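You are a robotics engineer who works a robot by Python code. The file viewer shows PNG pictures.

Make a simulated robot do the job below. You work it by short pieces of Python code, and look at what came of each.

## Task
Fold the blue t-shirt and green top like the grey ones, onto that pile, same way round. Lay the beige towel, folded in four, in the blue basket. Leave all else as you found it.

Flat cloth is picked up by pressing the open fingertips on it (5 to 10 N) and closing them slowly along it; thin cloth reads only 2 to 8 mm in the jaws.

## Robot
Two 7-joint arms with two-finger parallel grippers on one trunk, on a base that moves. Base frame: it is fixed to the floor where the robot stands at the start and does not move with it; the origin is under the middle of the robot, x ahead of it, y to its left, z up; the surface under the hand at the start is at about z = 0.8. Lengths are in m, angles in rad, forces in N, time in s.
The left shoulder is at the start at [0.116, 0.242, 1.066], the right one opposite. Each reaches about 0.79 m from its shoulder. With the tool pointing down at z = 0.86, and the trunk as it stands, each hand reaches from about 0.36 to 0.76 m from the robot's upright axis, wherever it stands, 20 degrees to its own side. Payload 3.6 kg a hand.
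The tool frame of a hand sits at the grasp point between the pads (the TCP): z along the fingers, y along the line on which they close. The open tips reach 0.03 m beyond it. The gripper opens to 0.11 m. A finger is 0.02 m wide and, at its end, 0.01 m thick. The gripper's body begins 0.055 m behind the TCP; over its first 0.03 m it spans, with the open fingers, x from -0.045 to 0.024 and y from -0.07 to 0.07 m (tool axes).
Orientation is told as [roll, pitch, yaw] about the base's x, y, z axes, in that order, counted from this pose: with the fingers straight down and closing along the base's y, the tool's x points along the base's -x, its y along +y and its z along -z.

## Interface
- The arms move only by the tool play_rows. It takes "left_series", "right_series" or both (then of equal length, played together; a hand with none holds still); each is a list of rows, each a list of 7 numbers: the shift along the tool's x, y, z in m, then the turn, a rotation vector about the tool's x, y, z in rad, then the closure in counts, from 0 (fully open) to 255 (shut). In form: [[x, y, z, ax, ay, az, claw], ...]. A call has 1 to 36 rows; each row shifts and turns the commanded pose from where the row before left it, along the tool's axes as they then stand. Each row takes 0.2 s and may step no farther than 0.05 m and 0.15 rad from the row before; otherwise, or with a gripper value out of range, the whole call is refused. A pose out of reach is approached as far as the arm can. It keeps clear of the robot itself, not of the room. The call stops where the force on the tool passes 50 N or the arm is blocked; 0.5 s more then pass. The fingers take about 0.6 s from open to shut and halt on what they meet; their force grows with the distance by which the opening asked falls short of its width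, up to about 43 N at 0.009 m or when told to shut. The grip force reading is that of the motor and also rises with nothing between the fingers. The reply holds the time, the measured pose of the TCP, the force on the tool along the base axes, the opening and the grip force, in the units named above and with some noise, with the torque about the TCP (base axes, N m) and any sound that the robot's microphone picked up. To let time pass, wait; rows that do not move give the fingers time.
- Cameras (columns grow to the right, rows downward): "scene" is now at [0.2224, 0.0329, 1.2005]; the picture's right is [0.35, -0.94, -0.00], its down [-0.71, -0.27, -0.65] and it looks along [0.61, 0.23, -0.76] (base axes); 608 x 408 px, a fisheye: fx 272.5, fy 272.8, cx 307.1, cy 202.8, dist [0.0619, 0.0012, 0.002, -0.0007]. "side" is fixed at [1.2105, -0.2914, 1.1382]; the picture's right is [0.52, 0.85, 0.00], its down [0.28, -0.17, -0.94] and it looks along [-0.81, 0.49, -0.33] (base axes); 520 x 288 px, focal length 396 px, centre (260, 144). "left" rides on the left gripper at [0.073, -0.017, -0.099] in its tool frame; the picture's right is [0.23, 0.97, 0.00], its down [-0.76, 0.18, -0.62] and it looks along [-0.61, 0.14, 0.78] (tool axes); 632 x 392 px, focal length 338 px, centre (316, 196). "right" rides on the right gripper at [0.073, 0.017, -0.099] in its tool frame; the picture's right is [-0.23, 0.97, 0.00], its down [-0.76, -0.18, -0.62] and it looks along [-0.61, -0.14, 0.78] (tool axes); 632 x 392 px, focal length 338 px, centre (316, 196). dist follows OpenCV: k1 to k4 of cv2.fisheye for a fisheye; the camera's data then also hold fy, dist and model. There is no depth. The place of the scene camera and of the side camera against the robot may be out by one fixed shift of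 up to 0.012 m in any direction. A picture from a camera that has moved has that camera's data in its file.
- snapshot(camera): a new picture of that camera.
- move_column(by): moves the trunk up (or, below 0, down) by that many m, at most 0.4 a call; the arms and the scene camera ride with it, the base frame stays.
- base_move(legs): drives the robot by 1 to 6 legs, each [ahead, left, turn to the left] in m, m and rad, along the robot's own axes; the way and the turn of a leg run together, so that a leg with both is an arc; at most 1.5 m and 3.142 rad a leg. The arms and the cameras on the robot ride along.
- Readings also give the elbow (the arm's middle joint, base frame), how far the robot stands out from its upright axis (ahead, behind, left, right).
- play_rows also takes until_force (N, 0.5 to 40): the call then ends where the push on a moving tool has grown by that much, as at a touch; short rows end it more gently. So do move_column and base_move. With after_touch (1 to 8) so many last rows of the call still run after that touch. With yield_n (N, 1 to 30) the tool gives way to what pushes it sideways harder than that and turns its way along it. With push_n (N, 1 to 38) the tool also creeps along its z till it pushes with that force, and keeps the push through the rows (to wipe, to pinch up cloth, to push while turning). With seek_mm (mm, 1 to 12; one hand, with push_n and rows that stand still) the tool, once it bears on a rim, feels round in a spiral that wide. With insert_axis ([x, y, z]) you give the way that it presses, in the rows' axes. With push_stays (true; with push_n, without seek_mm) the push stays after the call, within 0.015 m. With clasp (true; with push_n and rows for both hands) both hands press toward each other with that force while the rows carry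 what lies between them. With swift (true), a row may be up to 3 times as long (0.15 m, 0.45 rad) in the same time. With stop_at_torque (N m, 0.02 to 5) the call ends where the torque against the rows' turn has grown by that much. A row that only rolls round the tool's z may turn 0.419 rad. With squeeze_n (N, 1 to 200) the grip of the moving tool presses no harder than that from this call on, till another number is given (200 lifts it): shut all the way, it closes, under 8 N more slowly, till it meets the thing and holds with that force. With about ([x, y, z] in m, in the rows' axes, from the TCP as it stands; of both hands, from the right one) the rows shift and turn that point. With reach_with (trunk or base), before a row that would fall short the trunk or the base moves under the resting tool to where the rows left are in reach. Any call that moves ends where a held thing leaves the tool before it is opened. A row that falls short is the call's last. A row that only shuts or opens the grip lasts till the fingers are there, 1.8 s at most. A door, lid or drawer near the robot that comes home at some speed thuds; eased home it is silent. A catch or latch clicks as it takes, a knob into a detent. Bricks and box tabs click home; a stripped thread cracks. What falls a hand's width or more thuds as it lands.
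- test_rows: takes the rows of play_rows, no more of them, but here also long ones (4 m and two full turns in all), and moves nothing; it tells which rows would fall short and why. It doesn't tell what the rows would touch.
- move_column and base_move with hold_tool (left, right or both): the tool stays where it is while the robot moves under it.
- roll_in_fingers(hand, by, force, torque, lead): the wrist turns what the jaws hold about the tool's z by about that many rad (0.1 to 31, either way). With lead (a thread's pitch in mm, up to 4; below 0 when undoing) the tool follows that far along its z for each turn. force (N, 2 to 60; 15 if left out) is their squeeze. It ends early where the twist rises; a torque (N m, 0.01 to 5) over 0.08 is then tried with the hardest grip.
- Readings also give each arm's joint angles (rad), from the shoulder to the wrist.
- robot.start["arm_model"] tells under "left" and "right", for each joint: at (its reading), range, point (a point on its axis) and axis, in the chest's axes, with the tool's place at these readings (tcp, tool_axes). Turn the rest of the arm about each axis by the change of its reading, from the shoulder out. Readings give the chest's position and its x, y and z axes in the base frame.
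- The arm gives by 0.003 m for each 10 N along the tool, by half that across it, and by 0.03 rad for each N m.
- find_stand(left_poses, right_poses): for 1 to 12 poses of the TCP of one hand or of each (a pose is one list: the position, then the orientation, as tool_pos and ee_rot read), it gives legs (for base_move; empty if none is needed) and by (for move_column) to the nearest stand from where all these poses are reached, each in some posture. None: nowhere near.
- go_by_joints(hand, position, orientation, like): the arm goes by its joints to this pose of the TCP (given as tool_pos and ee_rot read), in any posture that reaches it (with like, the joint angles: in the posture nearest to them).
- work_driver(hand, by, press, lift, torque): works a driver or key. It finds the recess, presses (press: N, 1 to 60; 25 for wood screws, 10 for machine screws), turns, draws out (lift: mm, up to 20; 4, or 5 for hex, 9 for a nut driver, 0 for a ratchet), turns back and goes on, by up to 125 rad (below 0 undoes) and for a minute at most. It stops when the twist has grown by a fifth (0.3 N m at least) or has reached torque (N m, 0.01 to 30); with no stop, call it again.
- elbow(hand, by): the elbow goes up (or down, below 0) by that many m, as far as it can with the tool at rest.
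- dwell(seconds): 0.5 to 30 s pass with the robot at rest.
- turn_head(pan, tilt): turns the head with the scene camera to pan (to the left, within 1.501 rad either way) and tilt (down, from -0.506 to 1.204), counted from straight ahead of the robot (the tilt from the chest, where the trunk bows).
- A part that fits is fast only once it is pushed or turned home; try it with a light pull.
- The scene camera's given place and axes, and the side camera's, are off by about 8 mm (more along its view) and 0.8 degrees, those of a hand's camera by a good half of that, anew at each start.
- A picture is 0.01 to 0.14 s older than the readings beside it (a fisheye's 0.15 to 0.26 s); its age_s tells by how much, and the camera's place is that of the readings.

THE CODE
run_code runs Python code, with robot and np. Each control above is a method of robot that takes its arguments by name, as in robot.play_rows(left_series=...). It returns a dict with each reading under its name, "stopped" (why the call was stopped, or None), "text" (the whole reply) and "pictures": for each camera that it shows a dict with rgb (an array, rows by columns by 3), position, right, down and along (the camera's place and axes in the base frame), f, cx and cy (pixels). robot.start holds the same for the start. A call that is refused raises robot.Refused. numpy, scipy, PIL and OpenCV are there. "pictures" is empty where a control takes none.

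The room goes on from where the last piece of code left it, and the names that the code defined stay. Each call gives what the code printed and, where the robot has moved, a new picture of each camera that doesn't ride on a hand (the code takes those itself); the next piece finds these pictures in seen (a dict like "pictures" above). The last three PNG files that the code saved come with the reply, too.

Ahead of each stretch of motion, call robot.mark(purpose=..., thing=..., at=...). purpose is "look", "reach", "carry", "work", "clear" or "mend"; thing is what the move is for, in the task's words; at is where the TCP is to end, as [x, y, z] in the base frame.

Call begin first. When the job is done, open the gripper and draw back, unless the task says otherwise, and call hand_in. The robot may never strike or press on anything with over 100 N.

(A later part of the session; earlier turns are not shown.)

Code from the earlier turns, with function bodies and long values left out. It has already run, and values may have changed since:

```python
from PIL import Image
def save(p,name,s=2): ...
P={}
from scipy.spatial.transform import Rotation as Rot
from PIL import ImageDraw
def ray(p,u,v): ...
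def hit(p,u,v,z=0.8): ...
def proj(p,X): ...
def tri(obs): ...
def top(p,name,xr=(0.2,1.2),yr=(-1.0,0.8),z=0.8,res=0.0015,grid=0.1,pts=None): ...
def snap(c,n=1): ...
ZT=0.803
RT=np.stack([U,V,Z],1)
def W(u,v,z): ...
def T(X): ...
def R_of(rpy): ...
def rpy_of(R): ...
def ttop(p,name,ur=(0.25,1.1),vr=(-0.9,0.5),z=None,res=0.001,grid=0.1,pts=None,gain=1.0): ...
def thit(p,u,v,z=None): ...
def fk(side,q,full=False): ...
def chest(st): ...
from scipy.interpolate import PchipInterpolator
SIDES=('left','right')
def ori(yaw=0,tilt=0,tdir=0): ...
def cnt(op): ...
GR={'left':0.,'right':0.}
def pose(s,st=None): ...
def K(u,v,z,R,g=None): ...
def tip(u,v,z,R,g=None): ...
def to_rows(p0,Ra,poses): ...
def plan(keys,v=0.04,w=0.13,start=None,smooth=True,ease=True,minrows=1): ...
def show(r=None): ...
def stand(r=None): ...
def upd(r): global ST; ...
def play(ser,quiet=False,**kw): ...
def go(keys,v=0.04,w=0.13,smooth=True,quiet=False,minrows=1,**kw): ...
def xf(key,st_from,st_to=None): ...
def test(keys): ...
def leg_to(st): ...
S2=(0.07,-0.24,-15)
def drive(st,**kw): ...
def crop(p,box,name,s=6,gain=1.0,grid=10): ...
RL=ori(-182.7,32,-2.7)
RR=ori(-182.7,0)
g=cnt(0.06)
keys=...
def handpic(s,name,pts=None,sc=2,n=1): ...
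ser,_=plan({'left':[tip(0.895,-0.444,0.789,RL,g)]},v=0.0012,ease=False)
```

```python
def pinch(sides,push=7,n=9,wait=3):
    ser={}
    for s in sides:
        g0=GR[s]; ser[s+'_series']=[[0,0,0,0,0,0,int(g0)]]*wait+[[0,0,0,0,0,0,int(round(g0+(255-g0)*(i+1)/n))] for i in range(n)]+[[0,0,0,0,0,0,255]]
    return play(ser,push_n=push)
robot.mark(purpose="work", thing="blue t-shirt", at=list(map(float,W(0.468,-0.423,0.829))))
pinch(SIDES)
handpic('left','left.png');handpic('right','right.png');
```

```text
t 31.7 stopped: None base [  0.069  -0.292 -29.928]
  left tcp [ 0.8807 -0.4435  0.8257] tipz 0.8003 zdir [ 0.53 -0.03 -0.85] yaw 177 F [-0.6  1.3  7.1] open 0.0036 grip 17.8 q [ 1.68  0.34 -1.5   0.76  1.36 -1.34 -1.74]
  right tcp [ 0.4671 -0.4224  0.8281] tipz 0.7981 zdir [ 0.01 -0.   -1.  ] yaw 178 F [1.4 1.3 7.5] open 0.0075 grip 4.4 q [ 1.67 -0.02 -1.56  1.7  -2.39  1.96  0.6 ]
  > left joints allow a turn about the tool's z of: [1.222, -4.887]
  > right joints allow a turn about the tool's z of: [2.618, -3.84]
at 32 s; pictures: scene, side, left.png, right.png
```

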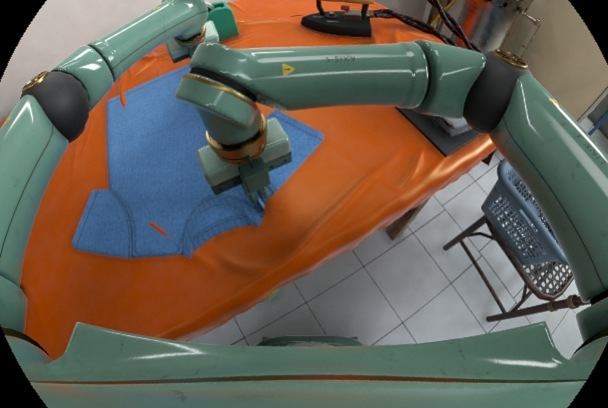

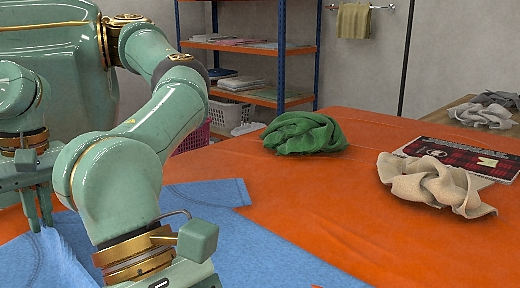

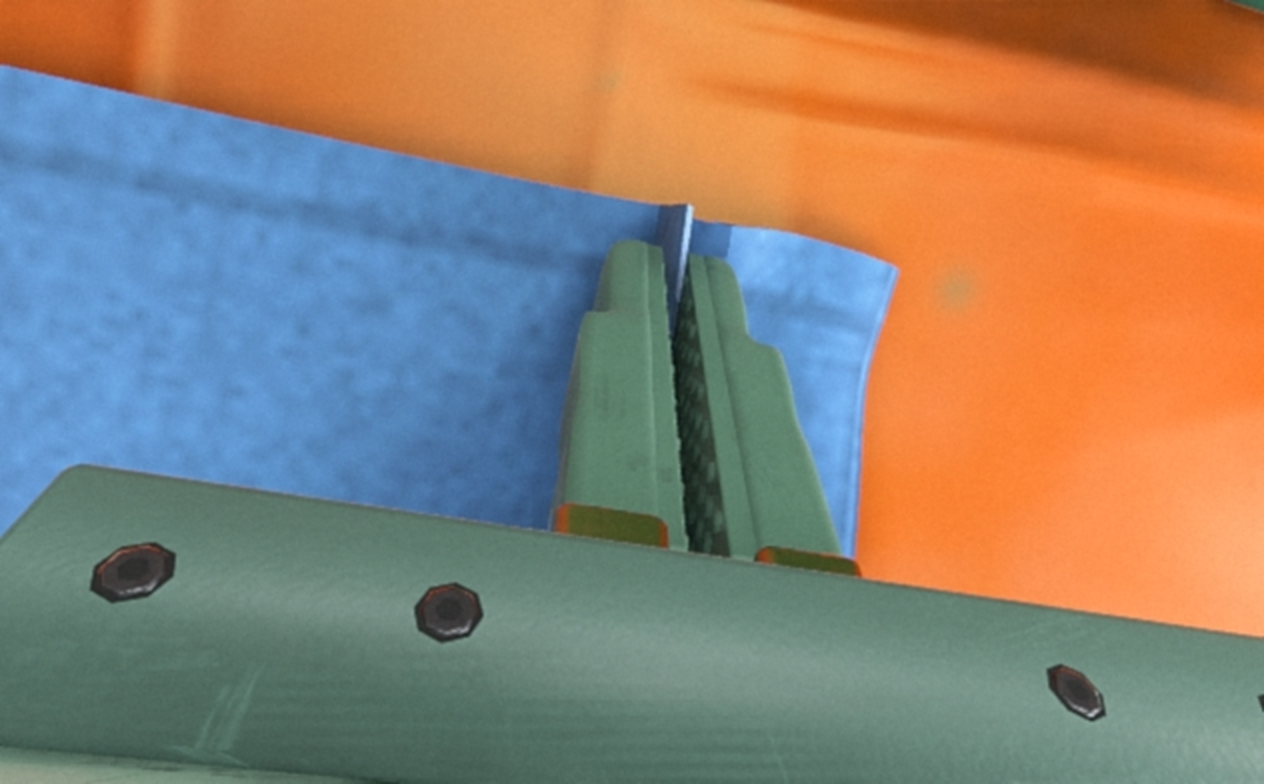

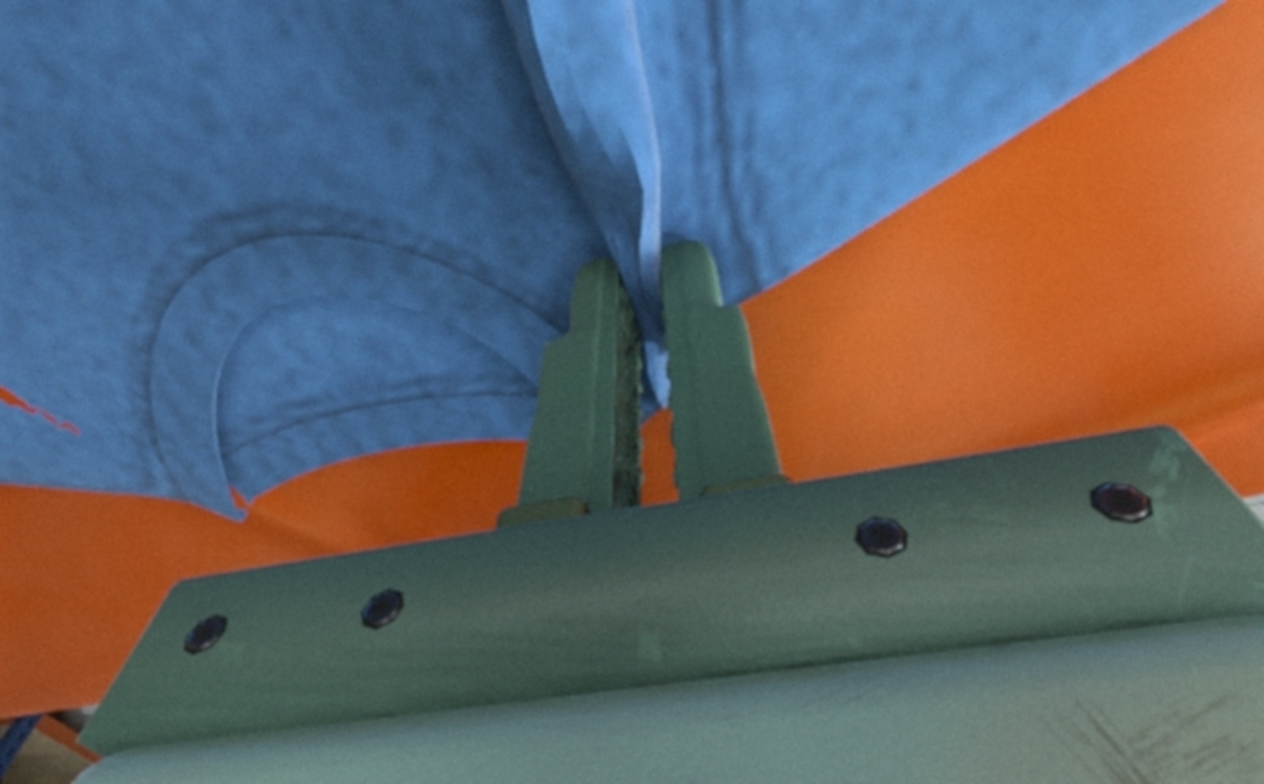

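```python
ZT=0.80
def tips(s,st=None):
    p,R=pose(s,st); return T(p+0.03*R[:,2])
class Bar:
    """both hands moved as one body: centre, heading alpha (right->left hand), roll beta about the bar"""
    def __init__(b):
        tl,tr=tips('left'),tips('right'); b.c=(tl+tr)/2; d=tl-tr; b.al=np.degrees(np.arctan2(d[1],d[0])); b.len=np.linalg.norm(d)
        Q=b.Q(b.al,0); b.off={s:Q.T@(tips(s)-b.c) for s in SIDES}; b.R={s:Q.T@RT.T@pose(s)[1] for s in SIDES}
    def Q(b,al,be): return (Rot.from_euler('z',al,degrees=True)*Rot.from_euler('x',-be,degrees=True)).as_matrix()
    def keys(b,L,n=3,c0=None):
        out={s:[] for s in SIDES}
        for k in L:
            u,v,z,al,be=k[:5]; sc=k[5] if len(k)>5 else 1.0; Q=b.Q(al,be)
            for s in SIDES: out[s].append(tip(*(np.array([u,v,z])+Q@b.off[s]*sc),RT@Q@b.R[s]))
        return out
    def path(b,L,n=4):
        """smooth path through L (first entry = where it is now)"""
        L=np.array([list(k)+[1.0]*(6-len(k)) for k in L],float)
        d=np.r_[0,np.cumsum(np.linalg.norm(np.diff(L[:,:3],axis=0),axis=1)+np.abs(np.diff(L[:,3]))*0.002+np.abs(np.diff(L[:,4]))*0.001+1e-4)]
        return b.keys(PchipInterpolator(d,L)(np.linspace(0,d[-1],n*(len(L)-1)+1)[1:]))
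bar=Bar(); print(bar.c,bar.al,bar.len)
LIFT=[(0.678,-0.428,0.85,bar.al,0),(0.67,-0.42,0.97,2,10),(0.69,-0.46,1.11,25,35),(0.74,-0.55,1.18,58,55)]
k=bar.keys(LIFT)
k2=bar.keys([(0.81,-0.44,1.17,75,58),(0.72,-0.415,1.04,75,45),(0.58,-0.377,0.90,75,25),(0.456,-0.344,0.815,75,0)])
test({s:k[s]+[xf(x,S2) for x in k2[s]] for s in SIDES})
robot.mark(purpose="work", thing="blue t-shirt", at=list(map(float,k['right'][-1][0])))
go(bar.keys(LIFT[:1]),v=0.015)
handpic('left','left.png');handpic('right','right.png');
```

```text
[ 0.682  -0.4334  0.7992] -2.930289962844937 0.4298949611624331
every row is in reach
t 33.6 stopped: None base [  0.069  -0.292 -29.928]
  left tcp [ 0.8784 -0.4387  0.8724] tipz 0.8470 zdir [ 0.53 -0.03 -0.85] yaw 177 F [-0.2  0.3 -0.3] open 0.0035 grip 16.8 q [ 1.74  0.39 -1.47  0.87  1.42 -1.48 -1.69]
  right tcp [ 0.464  -0.4174  0.8762] tipz 0.8462 zdir [ 0.01 -0.   -1.  ] yaw 178 F [ 0.7  0.2 -0.1] open 0.0049 grip 42.9 q [ 1.77 -0.04 -1.5   1.72 -2.32  2.03  0.6 ]
  > left joints allow a turn about the tool's z of: [1.222, -4.712]
  > right joints allow a turn about the tool's z of: [2.618, -3.665]
at 34 s; pictures: scene, side, left.png, right.png
```

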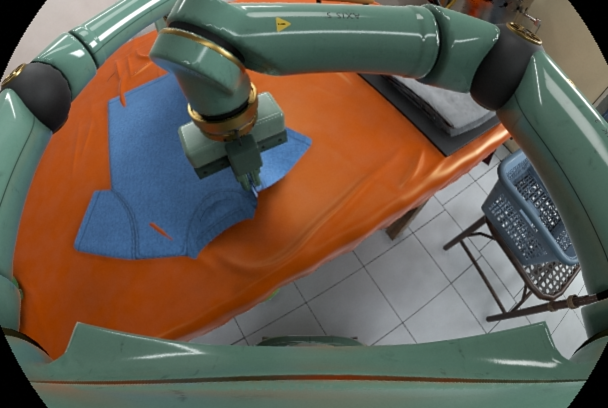

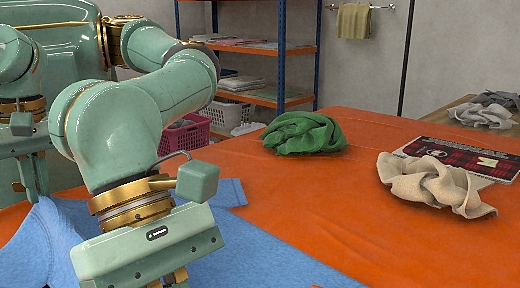

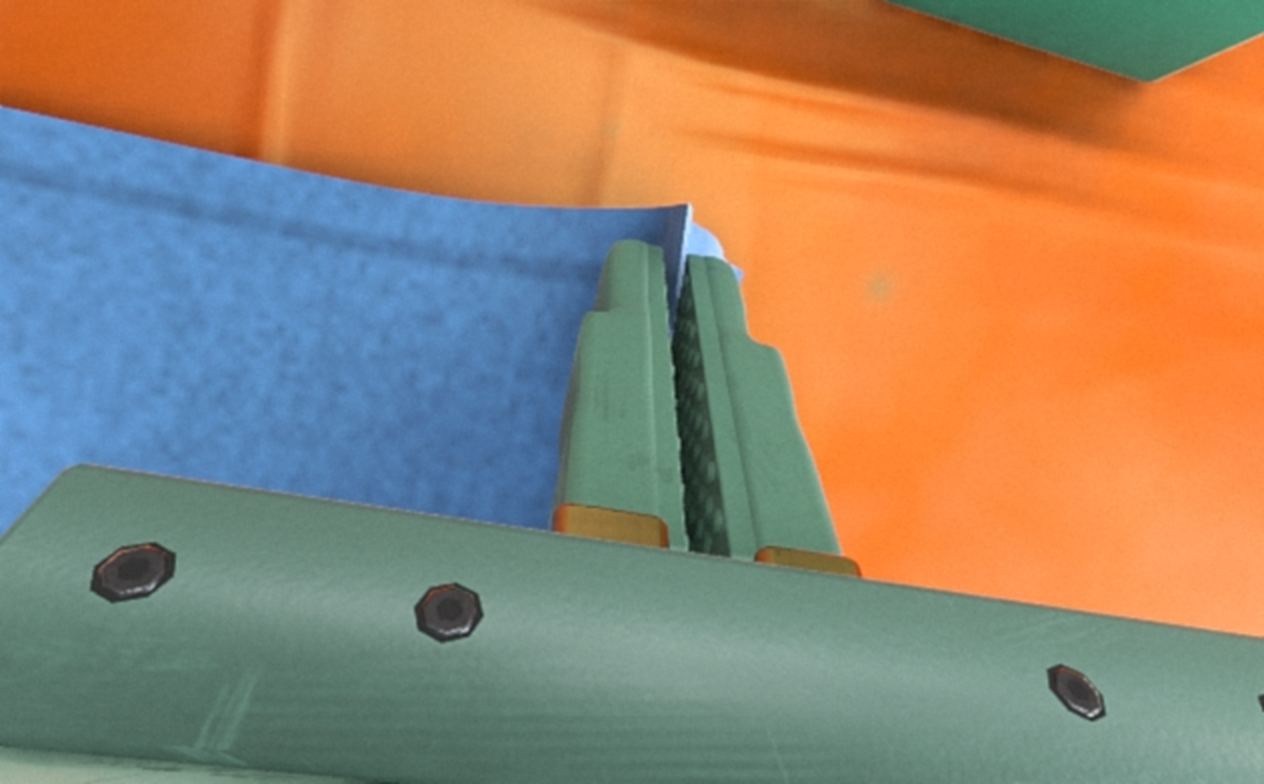

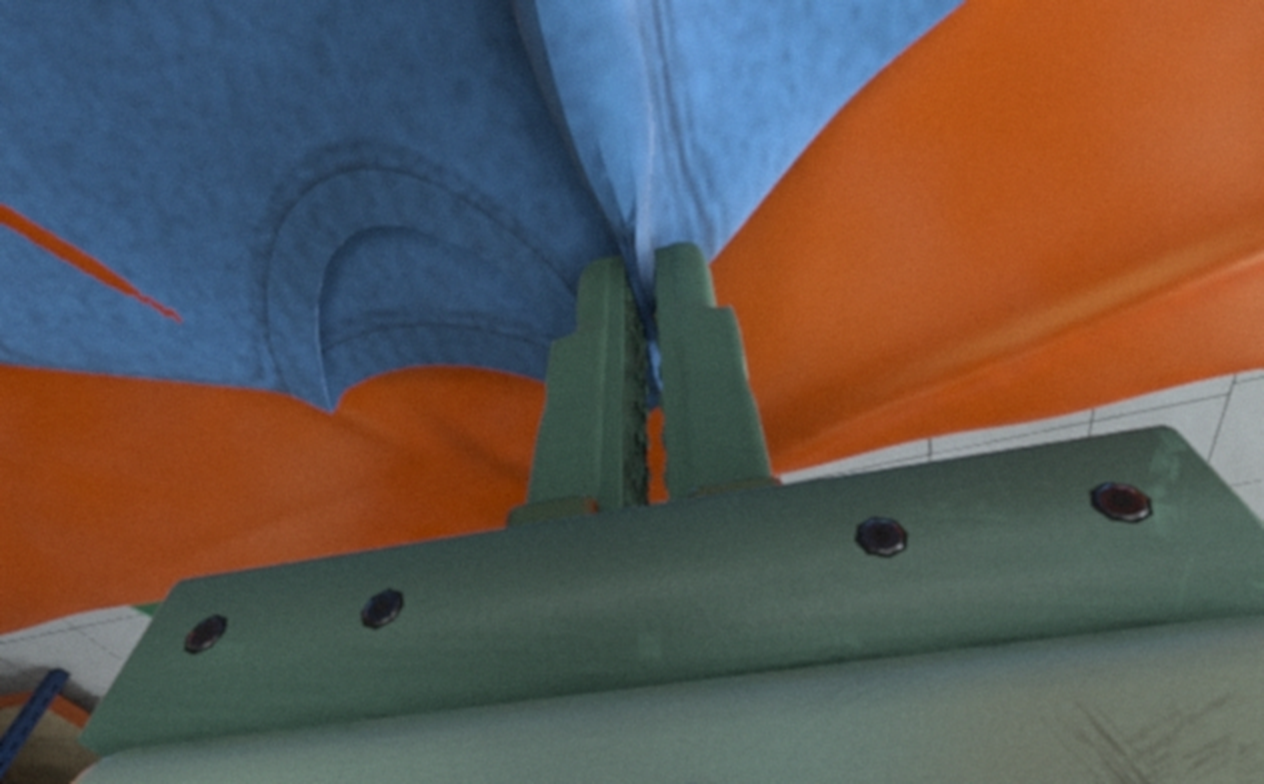

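```python
now=(*((tips('left')+tips('right'))/2),bar.al,0)
k=bar.path([now]+LIFT[1:])
go(k,v=0.035,w=0.1,quiet=True)
show()
robot.mark(purpose="carry", thing="blue t-shirt", at=list(map(float,W(0.73,-0.54,1.19))))
drive(S2)
upd(robot.turn_head(pan=0.0,tilt=0.8))
p=snap('scene'); save(p,'scene.png'); save(snap('side'),'side.png')
```

```text
t 37.9 stopped: None base [  0.069  -0.292 -29.928]
  left tcp [ 0.8271 -0.3707  1.1954] tipz 1.1810 zdir [ 0.87  0.09 -0.48] yaw -122 F [ 0.2 -0.3 -0.8] open 0.0035 grip 16.6 q [ 2.23  0.6  -1.46  1.4   1.47 -2.08 -0.03]
  right tcp [ 0.6071 -0.7184  1.1979] tipz 1.1806 zdir [ 0.7  -0.43 -0.58] yaw -121 F [ 2.2  3.4 -0.6] open 0.0047 grip 43.2 q [ 2.44  0.38 -1.67  1.42 -2.35  1.57 -0.93]
  > left joints allow a turn about the tool's z of: [2.967, -2.967]
  > right joints allow a turn about the tool's z of: [4.189, -2.269]
t 39.8 stopped: None base [  0.07   -0.235 -15.146]
  left tcp [ 0.8228 -0.1237  1.1949] tipz 1.1805 zdir [ 0.82  0.31 -0.48] yaw -107 F [ 0.1 -0.3 -0.8] open 0.0035 grip 16.2 q [ 2.23  0.6  -1.46  1.4   1.47 -2.08 -0.03]
  right tcp [ 0.6982 -0.5164  1.1964] tipz 1.1792 zdir [ 0.78 -0.23 -0.57] yaw -106 F [ 1.2  3.8 -0.8] open 0.0047 grip 43.2 q [ 2.44  0.38 -1.67  1.43 -2.35  1.57 -0.92]
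at 41 s; pictures: scene, side, scene.png, side.png
```

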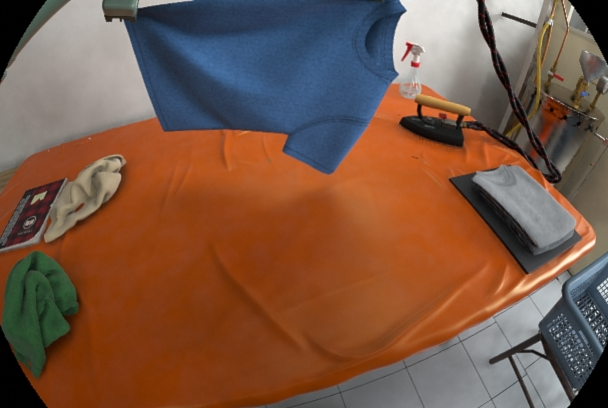

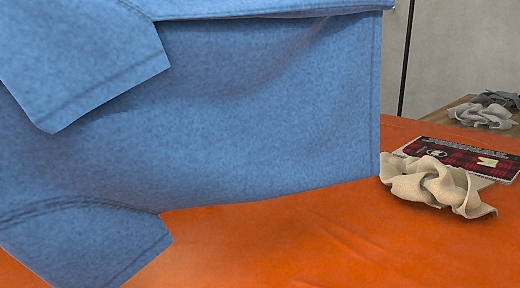

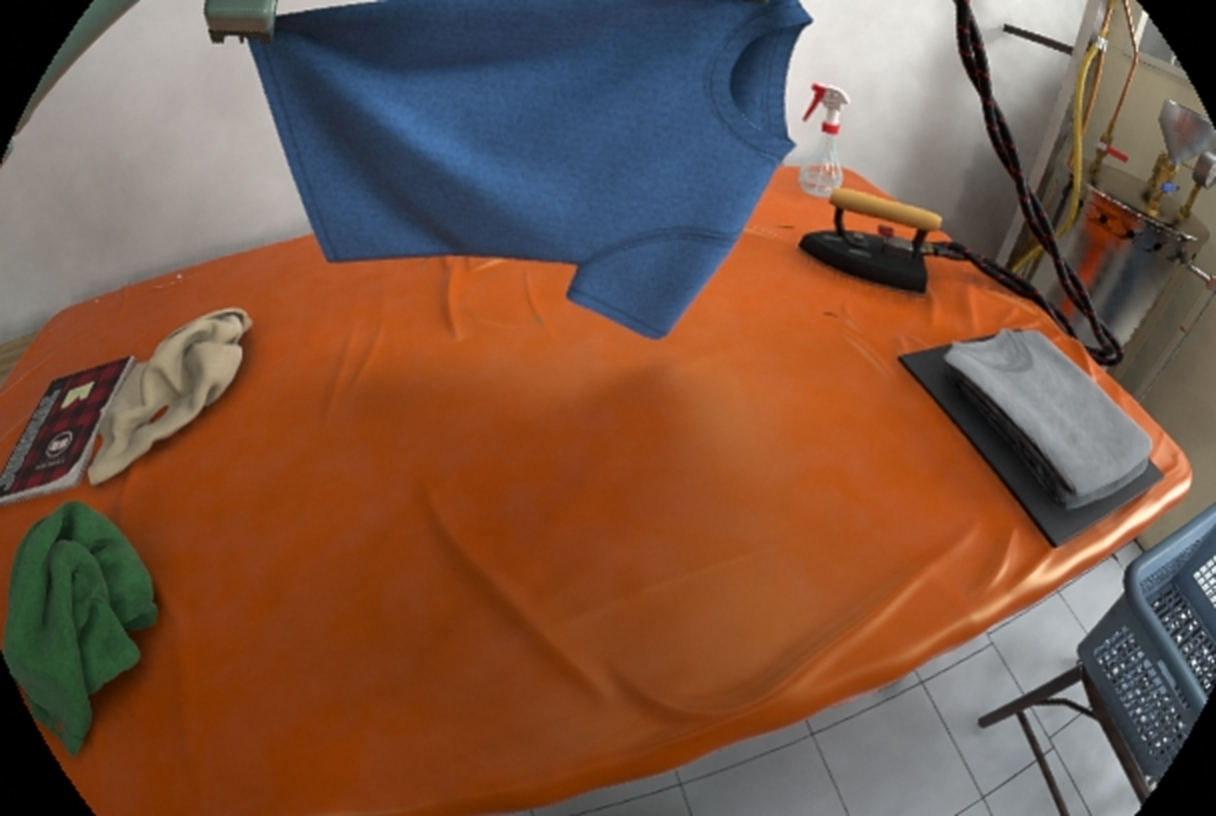

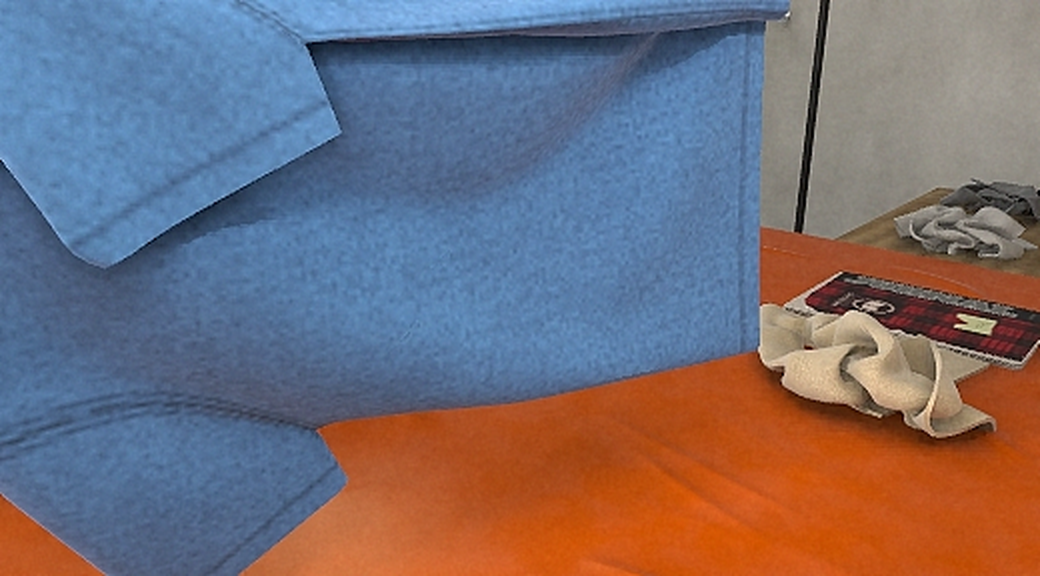

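```python
def RB(f,l,st=None):
    st=stand() if st is None else st; a=np.radians(st[2])
    return (st[0]+f*np.cos(a)-l*np.sin(a), st[1]+f*np.sin(a)+l*np.cos(a))
def barnow(be):
    tl,tr=tips('left'),tips('right'); d=tl-tr
    return (*((tl+tr)/2),np.degrees(np.arctan2(d[1],d[0])),be)
now=barnow(55); print(now)
LAY=[(*RB(0.80,0.04),1.175,75,62),(*RB(0.815,0.0),1.145,75,62),(*RB(0.76,0.0),1.08,75,56),(*RB(0.62,0),0.96,75,42),(*RB(0.50,0),0.86,75,26),(*RB(0.44,0),0.818,75,16)]
k=bar.path([now]+LAY,n=3)
r=test(k)
```

```text
(np.float64(0.7845839269422386), np.float64(-0.31858768779421975), np.float64(1.1799252730106669), np.float64(72.91652451011736), 55)
every row is in reach
at 42 s; pictures: scene, side
```

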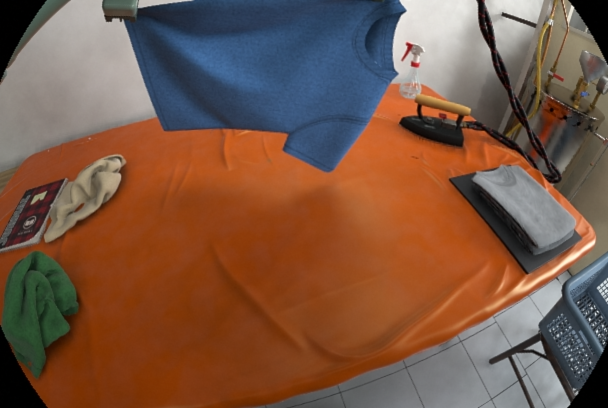

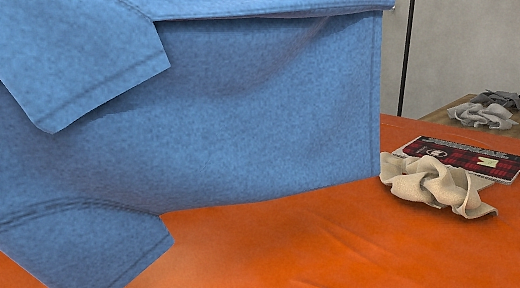

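```python
LAY=[(*RB(0.79,0.05),1.18,75,61),(*RB(0.815,0.005),1.168,75,63),(*RB(0.765,0.0),1.10,75,57),(*RB(0.63,0),0.975,75,43),(*RB(0.505,0),0.865,75,27),(*RB(0.44,0),0.818,75,16)]
k=bar.path([now]+LAY,n=3)
r=test(k)
robot.mark(purpose="work", thing="blue t-shirt", at=list(map(float,k['right'][-1][0])))
go(k,v=0.028,w=0.1)
p=snap('scene'); ttop(p,'t1.png',ur=(0.25,1.05),vr=(-0.9,0.2)); save(snap('side'),'side.png')
```

```text
every row is in reach
t 47.7 stopped: None base [  0.07   -0.235 -15.146]
  left tcp [ 0.5391 -0.1559  0.843 ] tipz 0.8187 zdir [ 0.37  0.46 -0.81] yaw -105 F [ 0.1 -0.7 -0.2] open 0.0034 grip 16.2 q [ 1.99  0.51 -1.98  2.25  2.17 -2.33  1.1 ]
  right tcp [ 0.4308 -0.5567  0.8464] tipz 0.8176 zdir [ 0.27 -0.07 -0.96] yaw -104 F [ 0.8  1.1 -0.3] open 0.0046 grip 42.2 q [ 2.    1.   -1.9   2.43 -2.42  1.6  -0.57]
  > left joints allow a turn about the tool's z of: [4.363, -2.094]
  > right joints allow a turn about the tool's z of: [4.014, -2.793]
at 48 s; pictures: scene, side, t1.png, side.png
```

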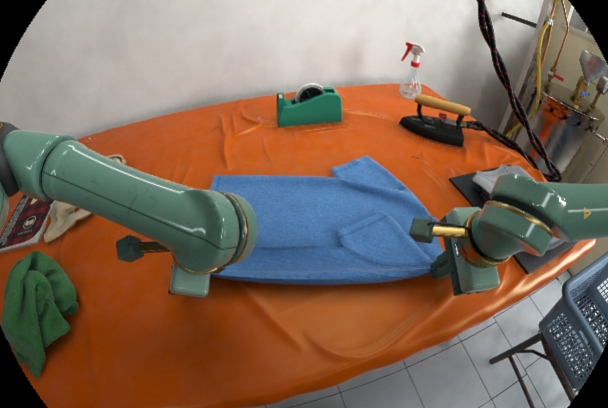

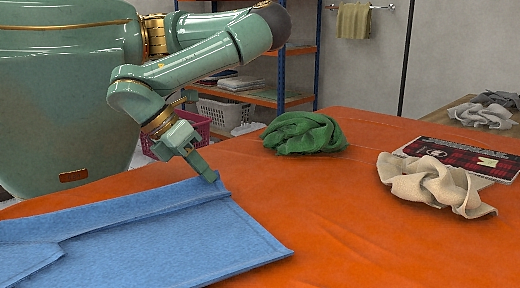

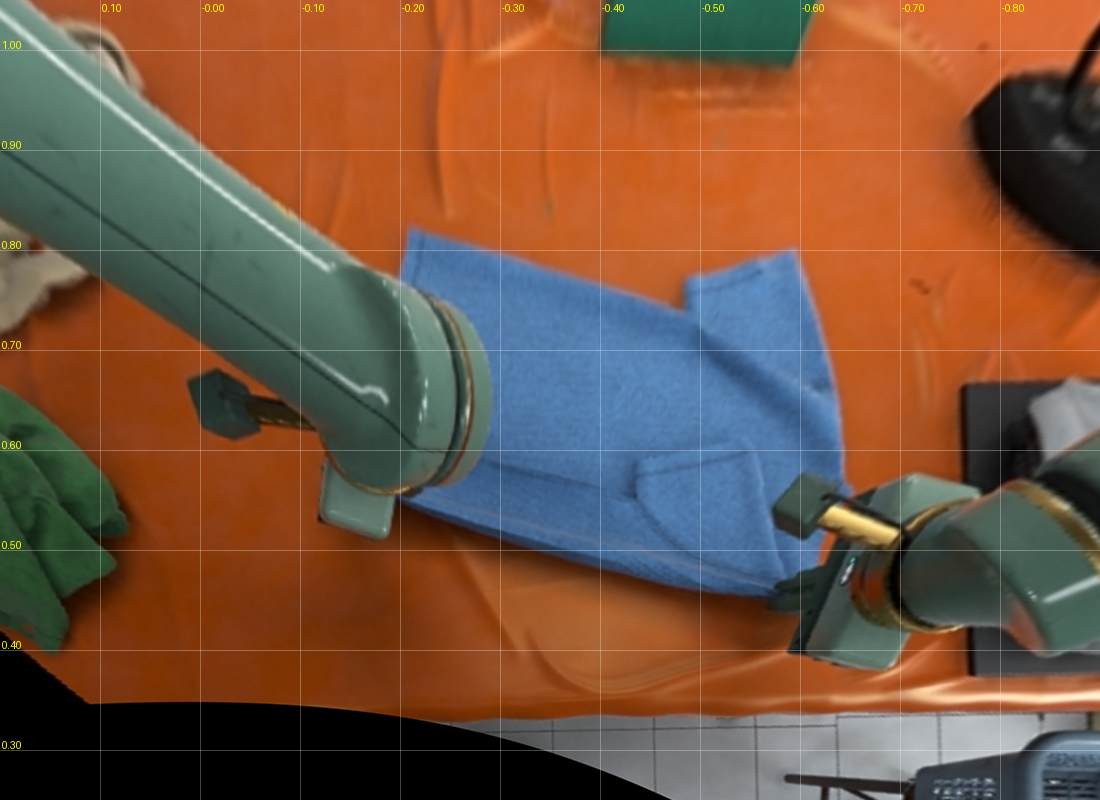

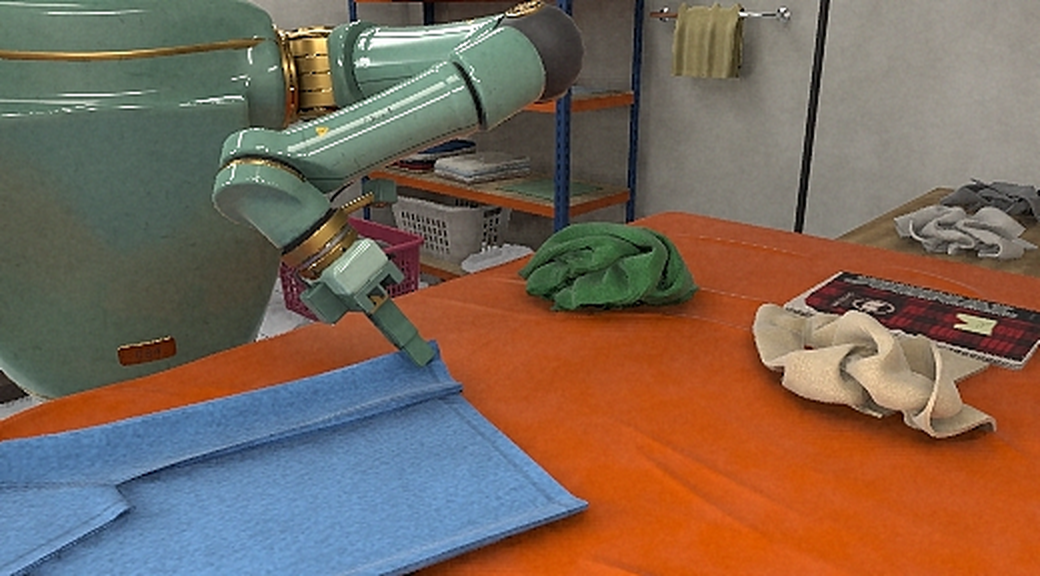

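```python
k=bar.keys([(*RB(0.415,0),0.814,75,10)])
go(k,v=0.015,quiet=True)
robot.mark(purpose="clear", thing="blue t-shirt", at=list(map(float,W(0.56,-0.63,0.99))))
k1=bar.keys([(*RB(0.411,0),0.816,75,9)]); k2=bar.keys([(*RB(0.405,0),0.835,75,6)]); k3=bar.keys([(*RB(0.41,0),0.88,75,4)])
g=cnt(0.035)
ser={}
for s in SIDES:
    ser[s+'_series']=to_rows(*pose(s),[(k1[s][0][0],k1[s][0][1],cnt(0.02)),((k1[s][0][0]+k2[s][0][0])/2,k1[s][0][1],g),(k2[s][0][0],k2[s][0][1],g)])
play(ser,quiet=True)
keys={'left':[(k3['left'][0][0],k3['left'][0][1],g),tip(*RB(0.54,0.33),0.97,ori(-100,5,60),cnt(0.045))],
      'right':[(k3['right'][0][0],k3['right'][0][1],g),tip(*RB(0.54,-0.31),0.97,ori(-100,0),cnt(0.045))]}
go(keys,v=0.04)
p=snap('scene',2); P['b1']=p; ttop(p,'t1.png',ur=(0.3,0.95),vr=(-0.8,0.05),res=0.0007); save(snap('side'),'side.png')
```

```text
t 51.6 stopped: None base [  0.07   -0.235 -15.146]
  left tcp [ 0.6767 -0.0597  1.0006] tipz 0.9707 zdir [ 0.04  0.08 -1.  ] yaw -100 F [-0.1 -0.1  0.2] open 0.0445 grip 0.0 q [ 2.1   0.97 -1.53  1.69  2.53 -2.33  0.1 ]
  right tcp [ 0.5106 -0.6759  0.9994] tipz 0.9694 zdir [-0. -0. -1.] yaw -100 F [ 0.   0.  -0.1] open 0.0446 grip 0.1 q [ 2.34  0.92 -1.87  1.68 -1.94  2.02 -1.61]
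  > left joints allow a turn about the tool's z of: [3.491, -3.316]
  > right joints allow a turn about the tool's z of: [5.061, -1.396]
at 52 s; pictures: scene, side, t1.png, side.png
```

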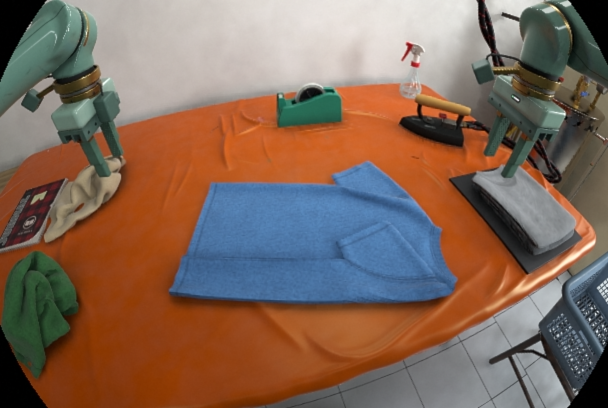

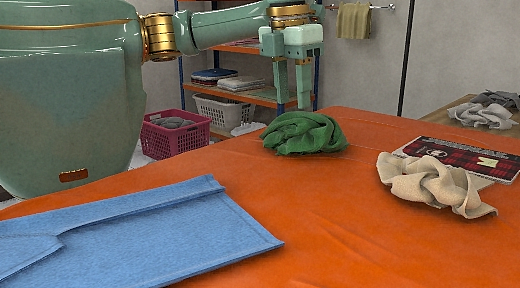

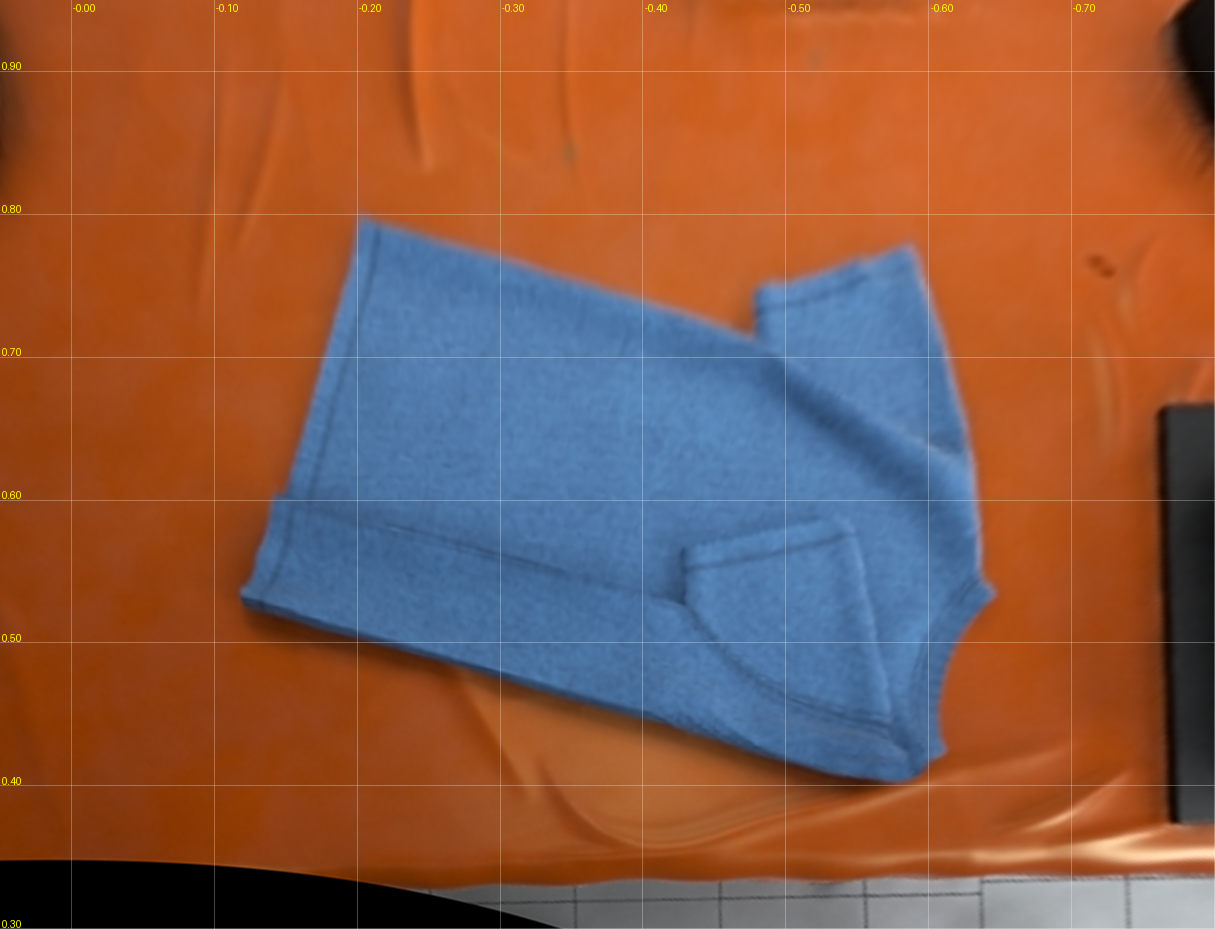

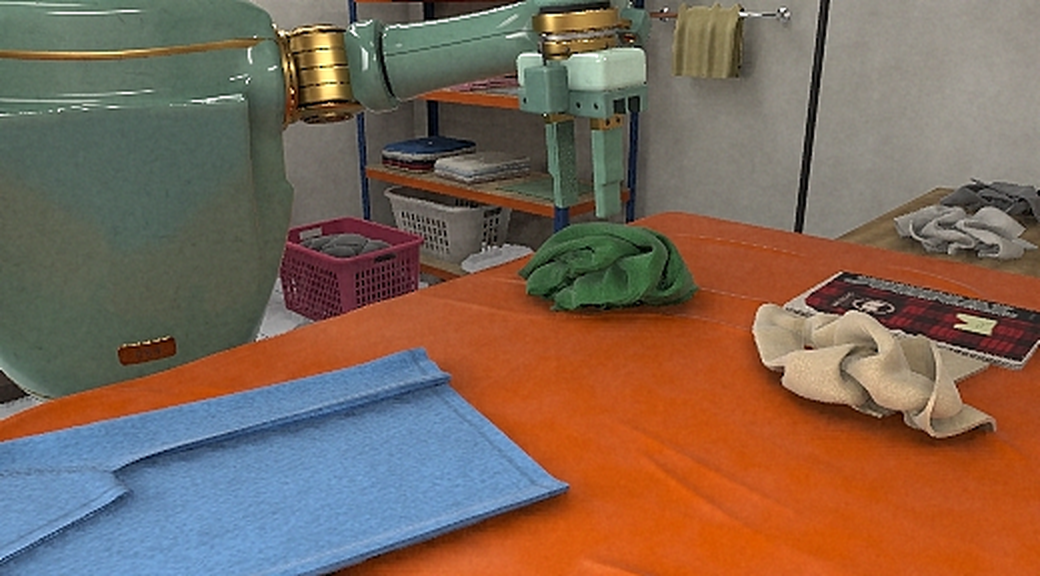

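```python
S3=(0.10,-0.39,0)
def az(a): return np.array([np.cos(np.radians(a)),np.sin(np.radians(a))])
A_=az(74.8); N_=az(-15.2)
hemc=np.array([0.788,-0.20]); cuff=np.array([0.768,-0.587])+0.035*az(104)
gl=hemc-0.022*A_-0.0175*N_; gr=cuff-0.0175*az(14)
g=cnt(0.045)
RL=ori(-15.2-90); RR=ori(14-90)
robot.mark(purpose="reach", thing="blue t-shirt", at=list(map(float,W(*gr,0.83))))
test({'left':[xf(tip(*gl,0.86,RL,g),S3),xf(tip(*gl,0.797,RL,g),S3)],'right':[xf(tip(*gr,0.86,RR,g),S3),xf(tip(*gr,0.797,RR,g),S3)]})
upd(robot.base_move(legs=[leg_to(S3)]))
p=snap('scene',2); P['b2']=p
go({'left':[tip(*gl,0.85,RL,g)],'right':[tip(*gr,0.85,RR,g)]},v=0.04)
handpic('left','left.png',[(*hemc,ZT),(*gl,ZT)]);handpic('right','right.png',[(0.768,-0.587,ZT),(*gr,ZT)]);
ttop(p,'t1.png',ur=(0.3,0.95),vr=(-0.8,0.05),res=0.0007);
```

```text
every row is in reach
t 55.8 stopped: None base [ 0.102 -0.396  0.209]
  left tcp [ 0.7652 -0.2161  0.8813] tipz 0.8513 zdir [-0.  0. -1.] yaw -105 F [-0.2  0.   0. ] open 0.0445 grip 0.0 q [ 1.75  0.36 -1.34  1.02  2.1  -2.08 -0.49]
  right tcp [ 0.7435 -0.5576  0.8806] tipz 0.8506 zdir [ 0.  0. -1.] yaw -76 F [-0.2  0.4  0.2] open 0.0446 grip 0.0 q [ 1.98  0.41 -1.81  1.19 -1.92  1.74 -1.6 ]
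  > left joints allow a turn about the tool's z of: [2.618, -4.014]
  > right joints allow a turn about the tool's z of: [4.887, -1.396]
at 56 s; pictures: scene, side, left.png, right.png, t1.png
```

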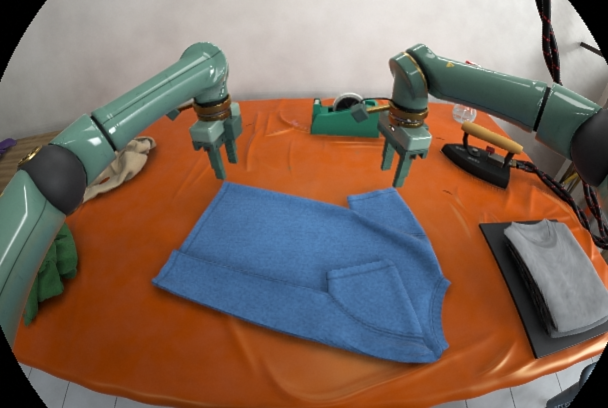

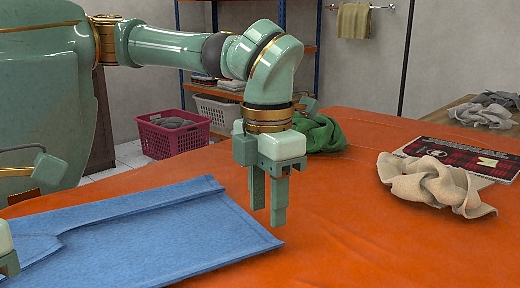

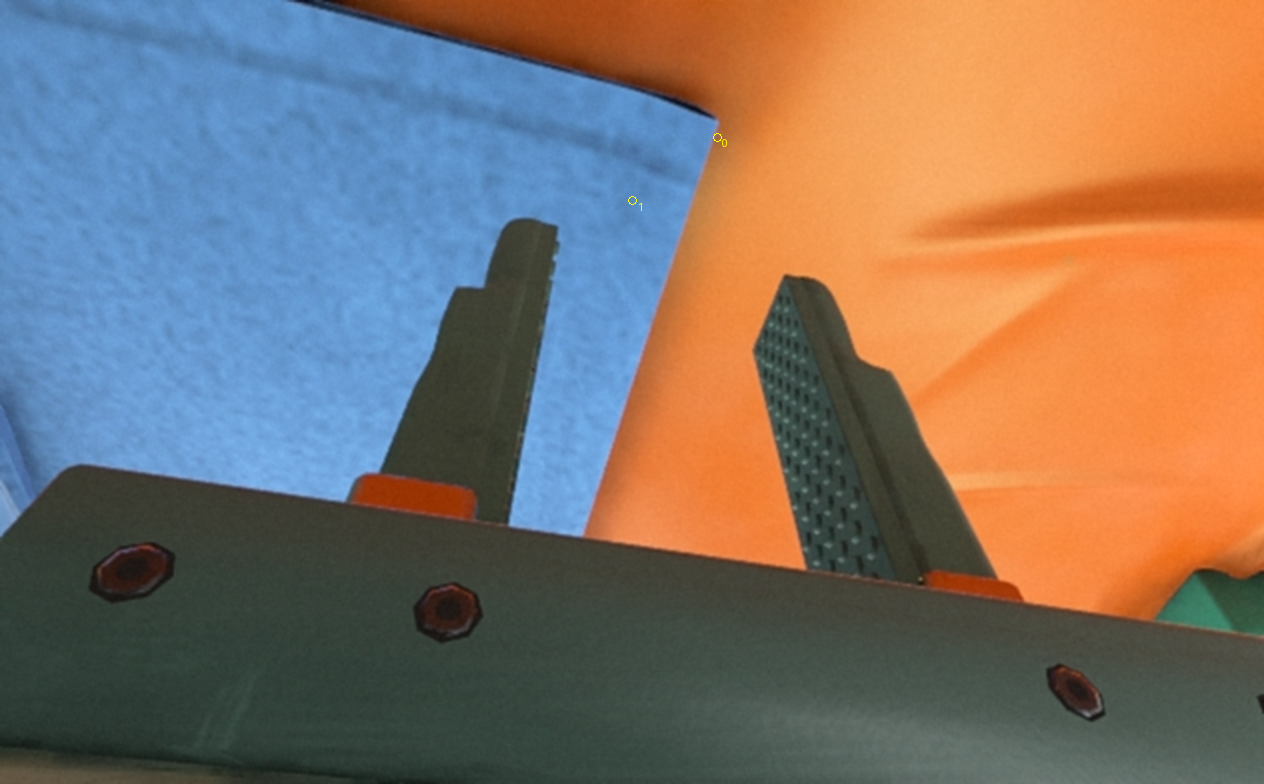

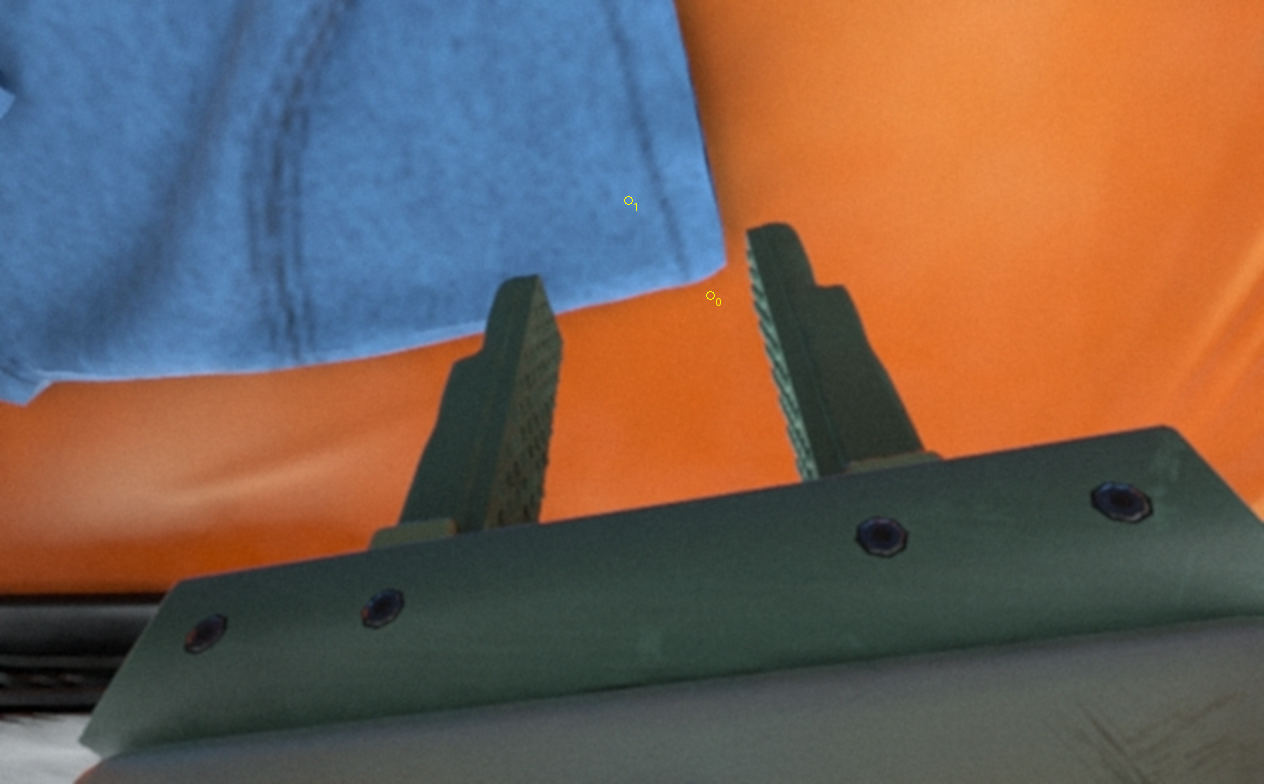

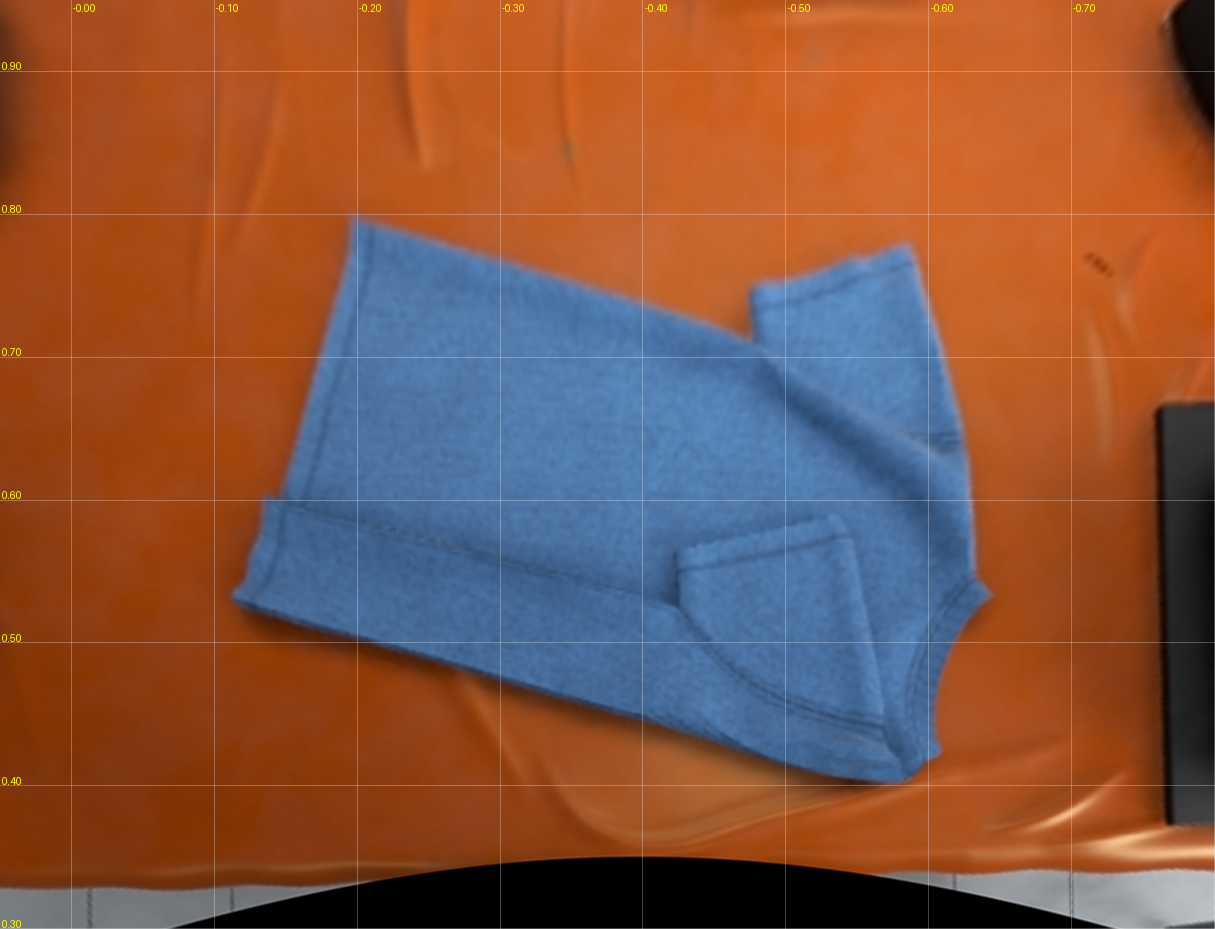

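```python
hc=thit(P['left'],718/2-.25,119/2-.25,0.803); ct=thit(P['right'],724/2-.25,268/2-.25,0.803); c2=thit(P['right'],676/2,0,0.803)
print(hc,ct,c2,thit(P['left'],585/2,538/2,0.803),thit(P['right'],25/2,404/2,0.803))
gl=hc[:2]-0.022*A_-0.0165*N_; gr=ct[:2]+0.03*az(104)-0.0165*az(14)
def pinch(sides,push=7,n=8,wait=3,keep=None,end=0.004):
    """keep[s]=+1/-1: the finger on that side of the tool's y stays where it is"""
    ser={}
    for s in sides:
        g0=GR[s]; op=0.11*(1-g0/255); kp=(keep or {}).get(s,0)
        dy=kp*(op-end)/2/n if kp else 0.0
        rows=[[0,0,0,0,0,0,int(g0)]]*wait
        for i in range(n):
            rows.append([0,dy,0,0,0,0,int(round(g0+(255-g0)*(i+1)/n))] if kp else [0,0.0004*(-1)**i,0,0,0,0,int(round(g0+(255-g0)*(i+1)/n))])
        ser[s+'_series']=rows+[[0,0,0,0,0,0,255]]
    return play(ser,push_n=push)
go({'left':[tip(*gl,0.804,RL,g)],'right':[tip(*gr,0.804,RR,g)]},v=0.02,quiet=True)
robot.mark(purpose="work", thing="blue t-shirt", at=list(map(float,W(*gr,0.83))))
pinch(SIDES,keep={'left':-1,'right':-1},wait=4)
handpic('left','left.png');handpic('right','right.png');
```

```text
[ 0.7877 -0.1946  0.803 ] [ 0.7708 -0.5761  0.803 ] [ 0.7533 -0.5083  0.803 ] [ 0.7419 -0.3567  0.803 ] [ 0.5396 -0.631   0.803 ]
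t 60.1 stopped: None base [ 0.102 -0.396  0.209]
  left tcp [ 0.7468 -0.2075  0.8266] tipz 0.7966 zdir [ 0.01 -0.   -1.  ] yaw -106 F [ 2.8 -0.8  6.8] open 0.0026 grip 43.0 q [ 1.63  0.44 -1.34  1.16  1.98 -1.97 -0.5 ]
  right tcp [ 0.728  -0.5556  0.826 ] tipz 0.7960 zdir [ 0.  0. -1.] yaw -76 F [1.9 1.5 7.4] open 0.0034 grip 42.8 q [ 1.88  0.44 -1.82  1.27 -1.95  1.63 -1.49]
  > left joints allow a turn about the tool's z of: [2.618, -3.665]
  > right joints allow a turn about the tool's z of: [4.887, -1.571]
at 60 s; pictures: scene, side, left.png, right.png
```

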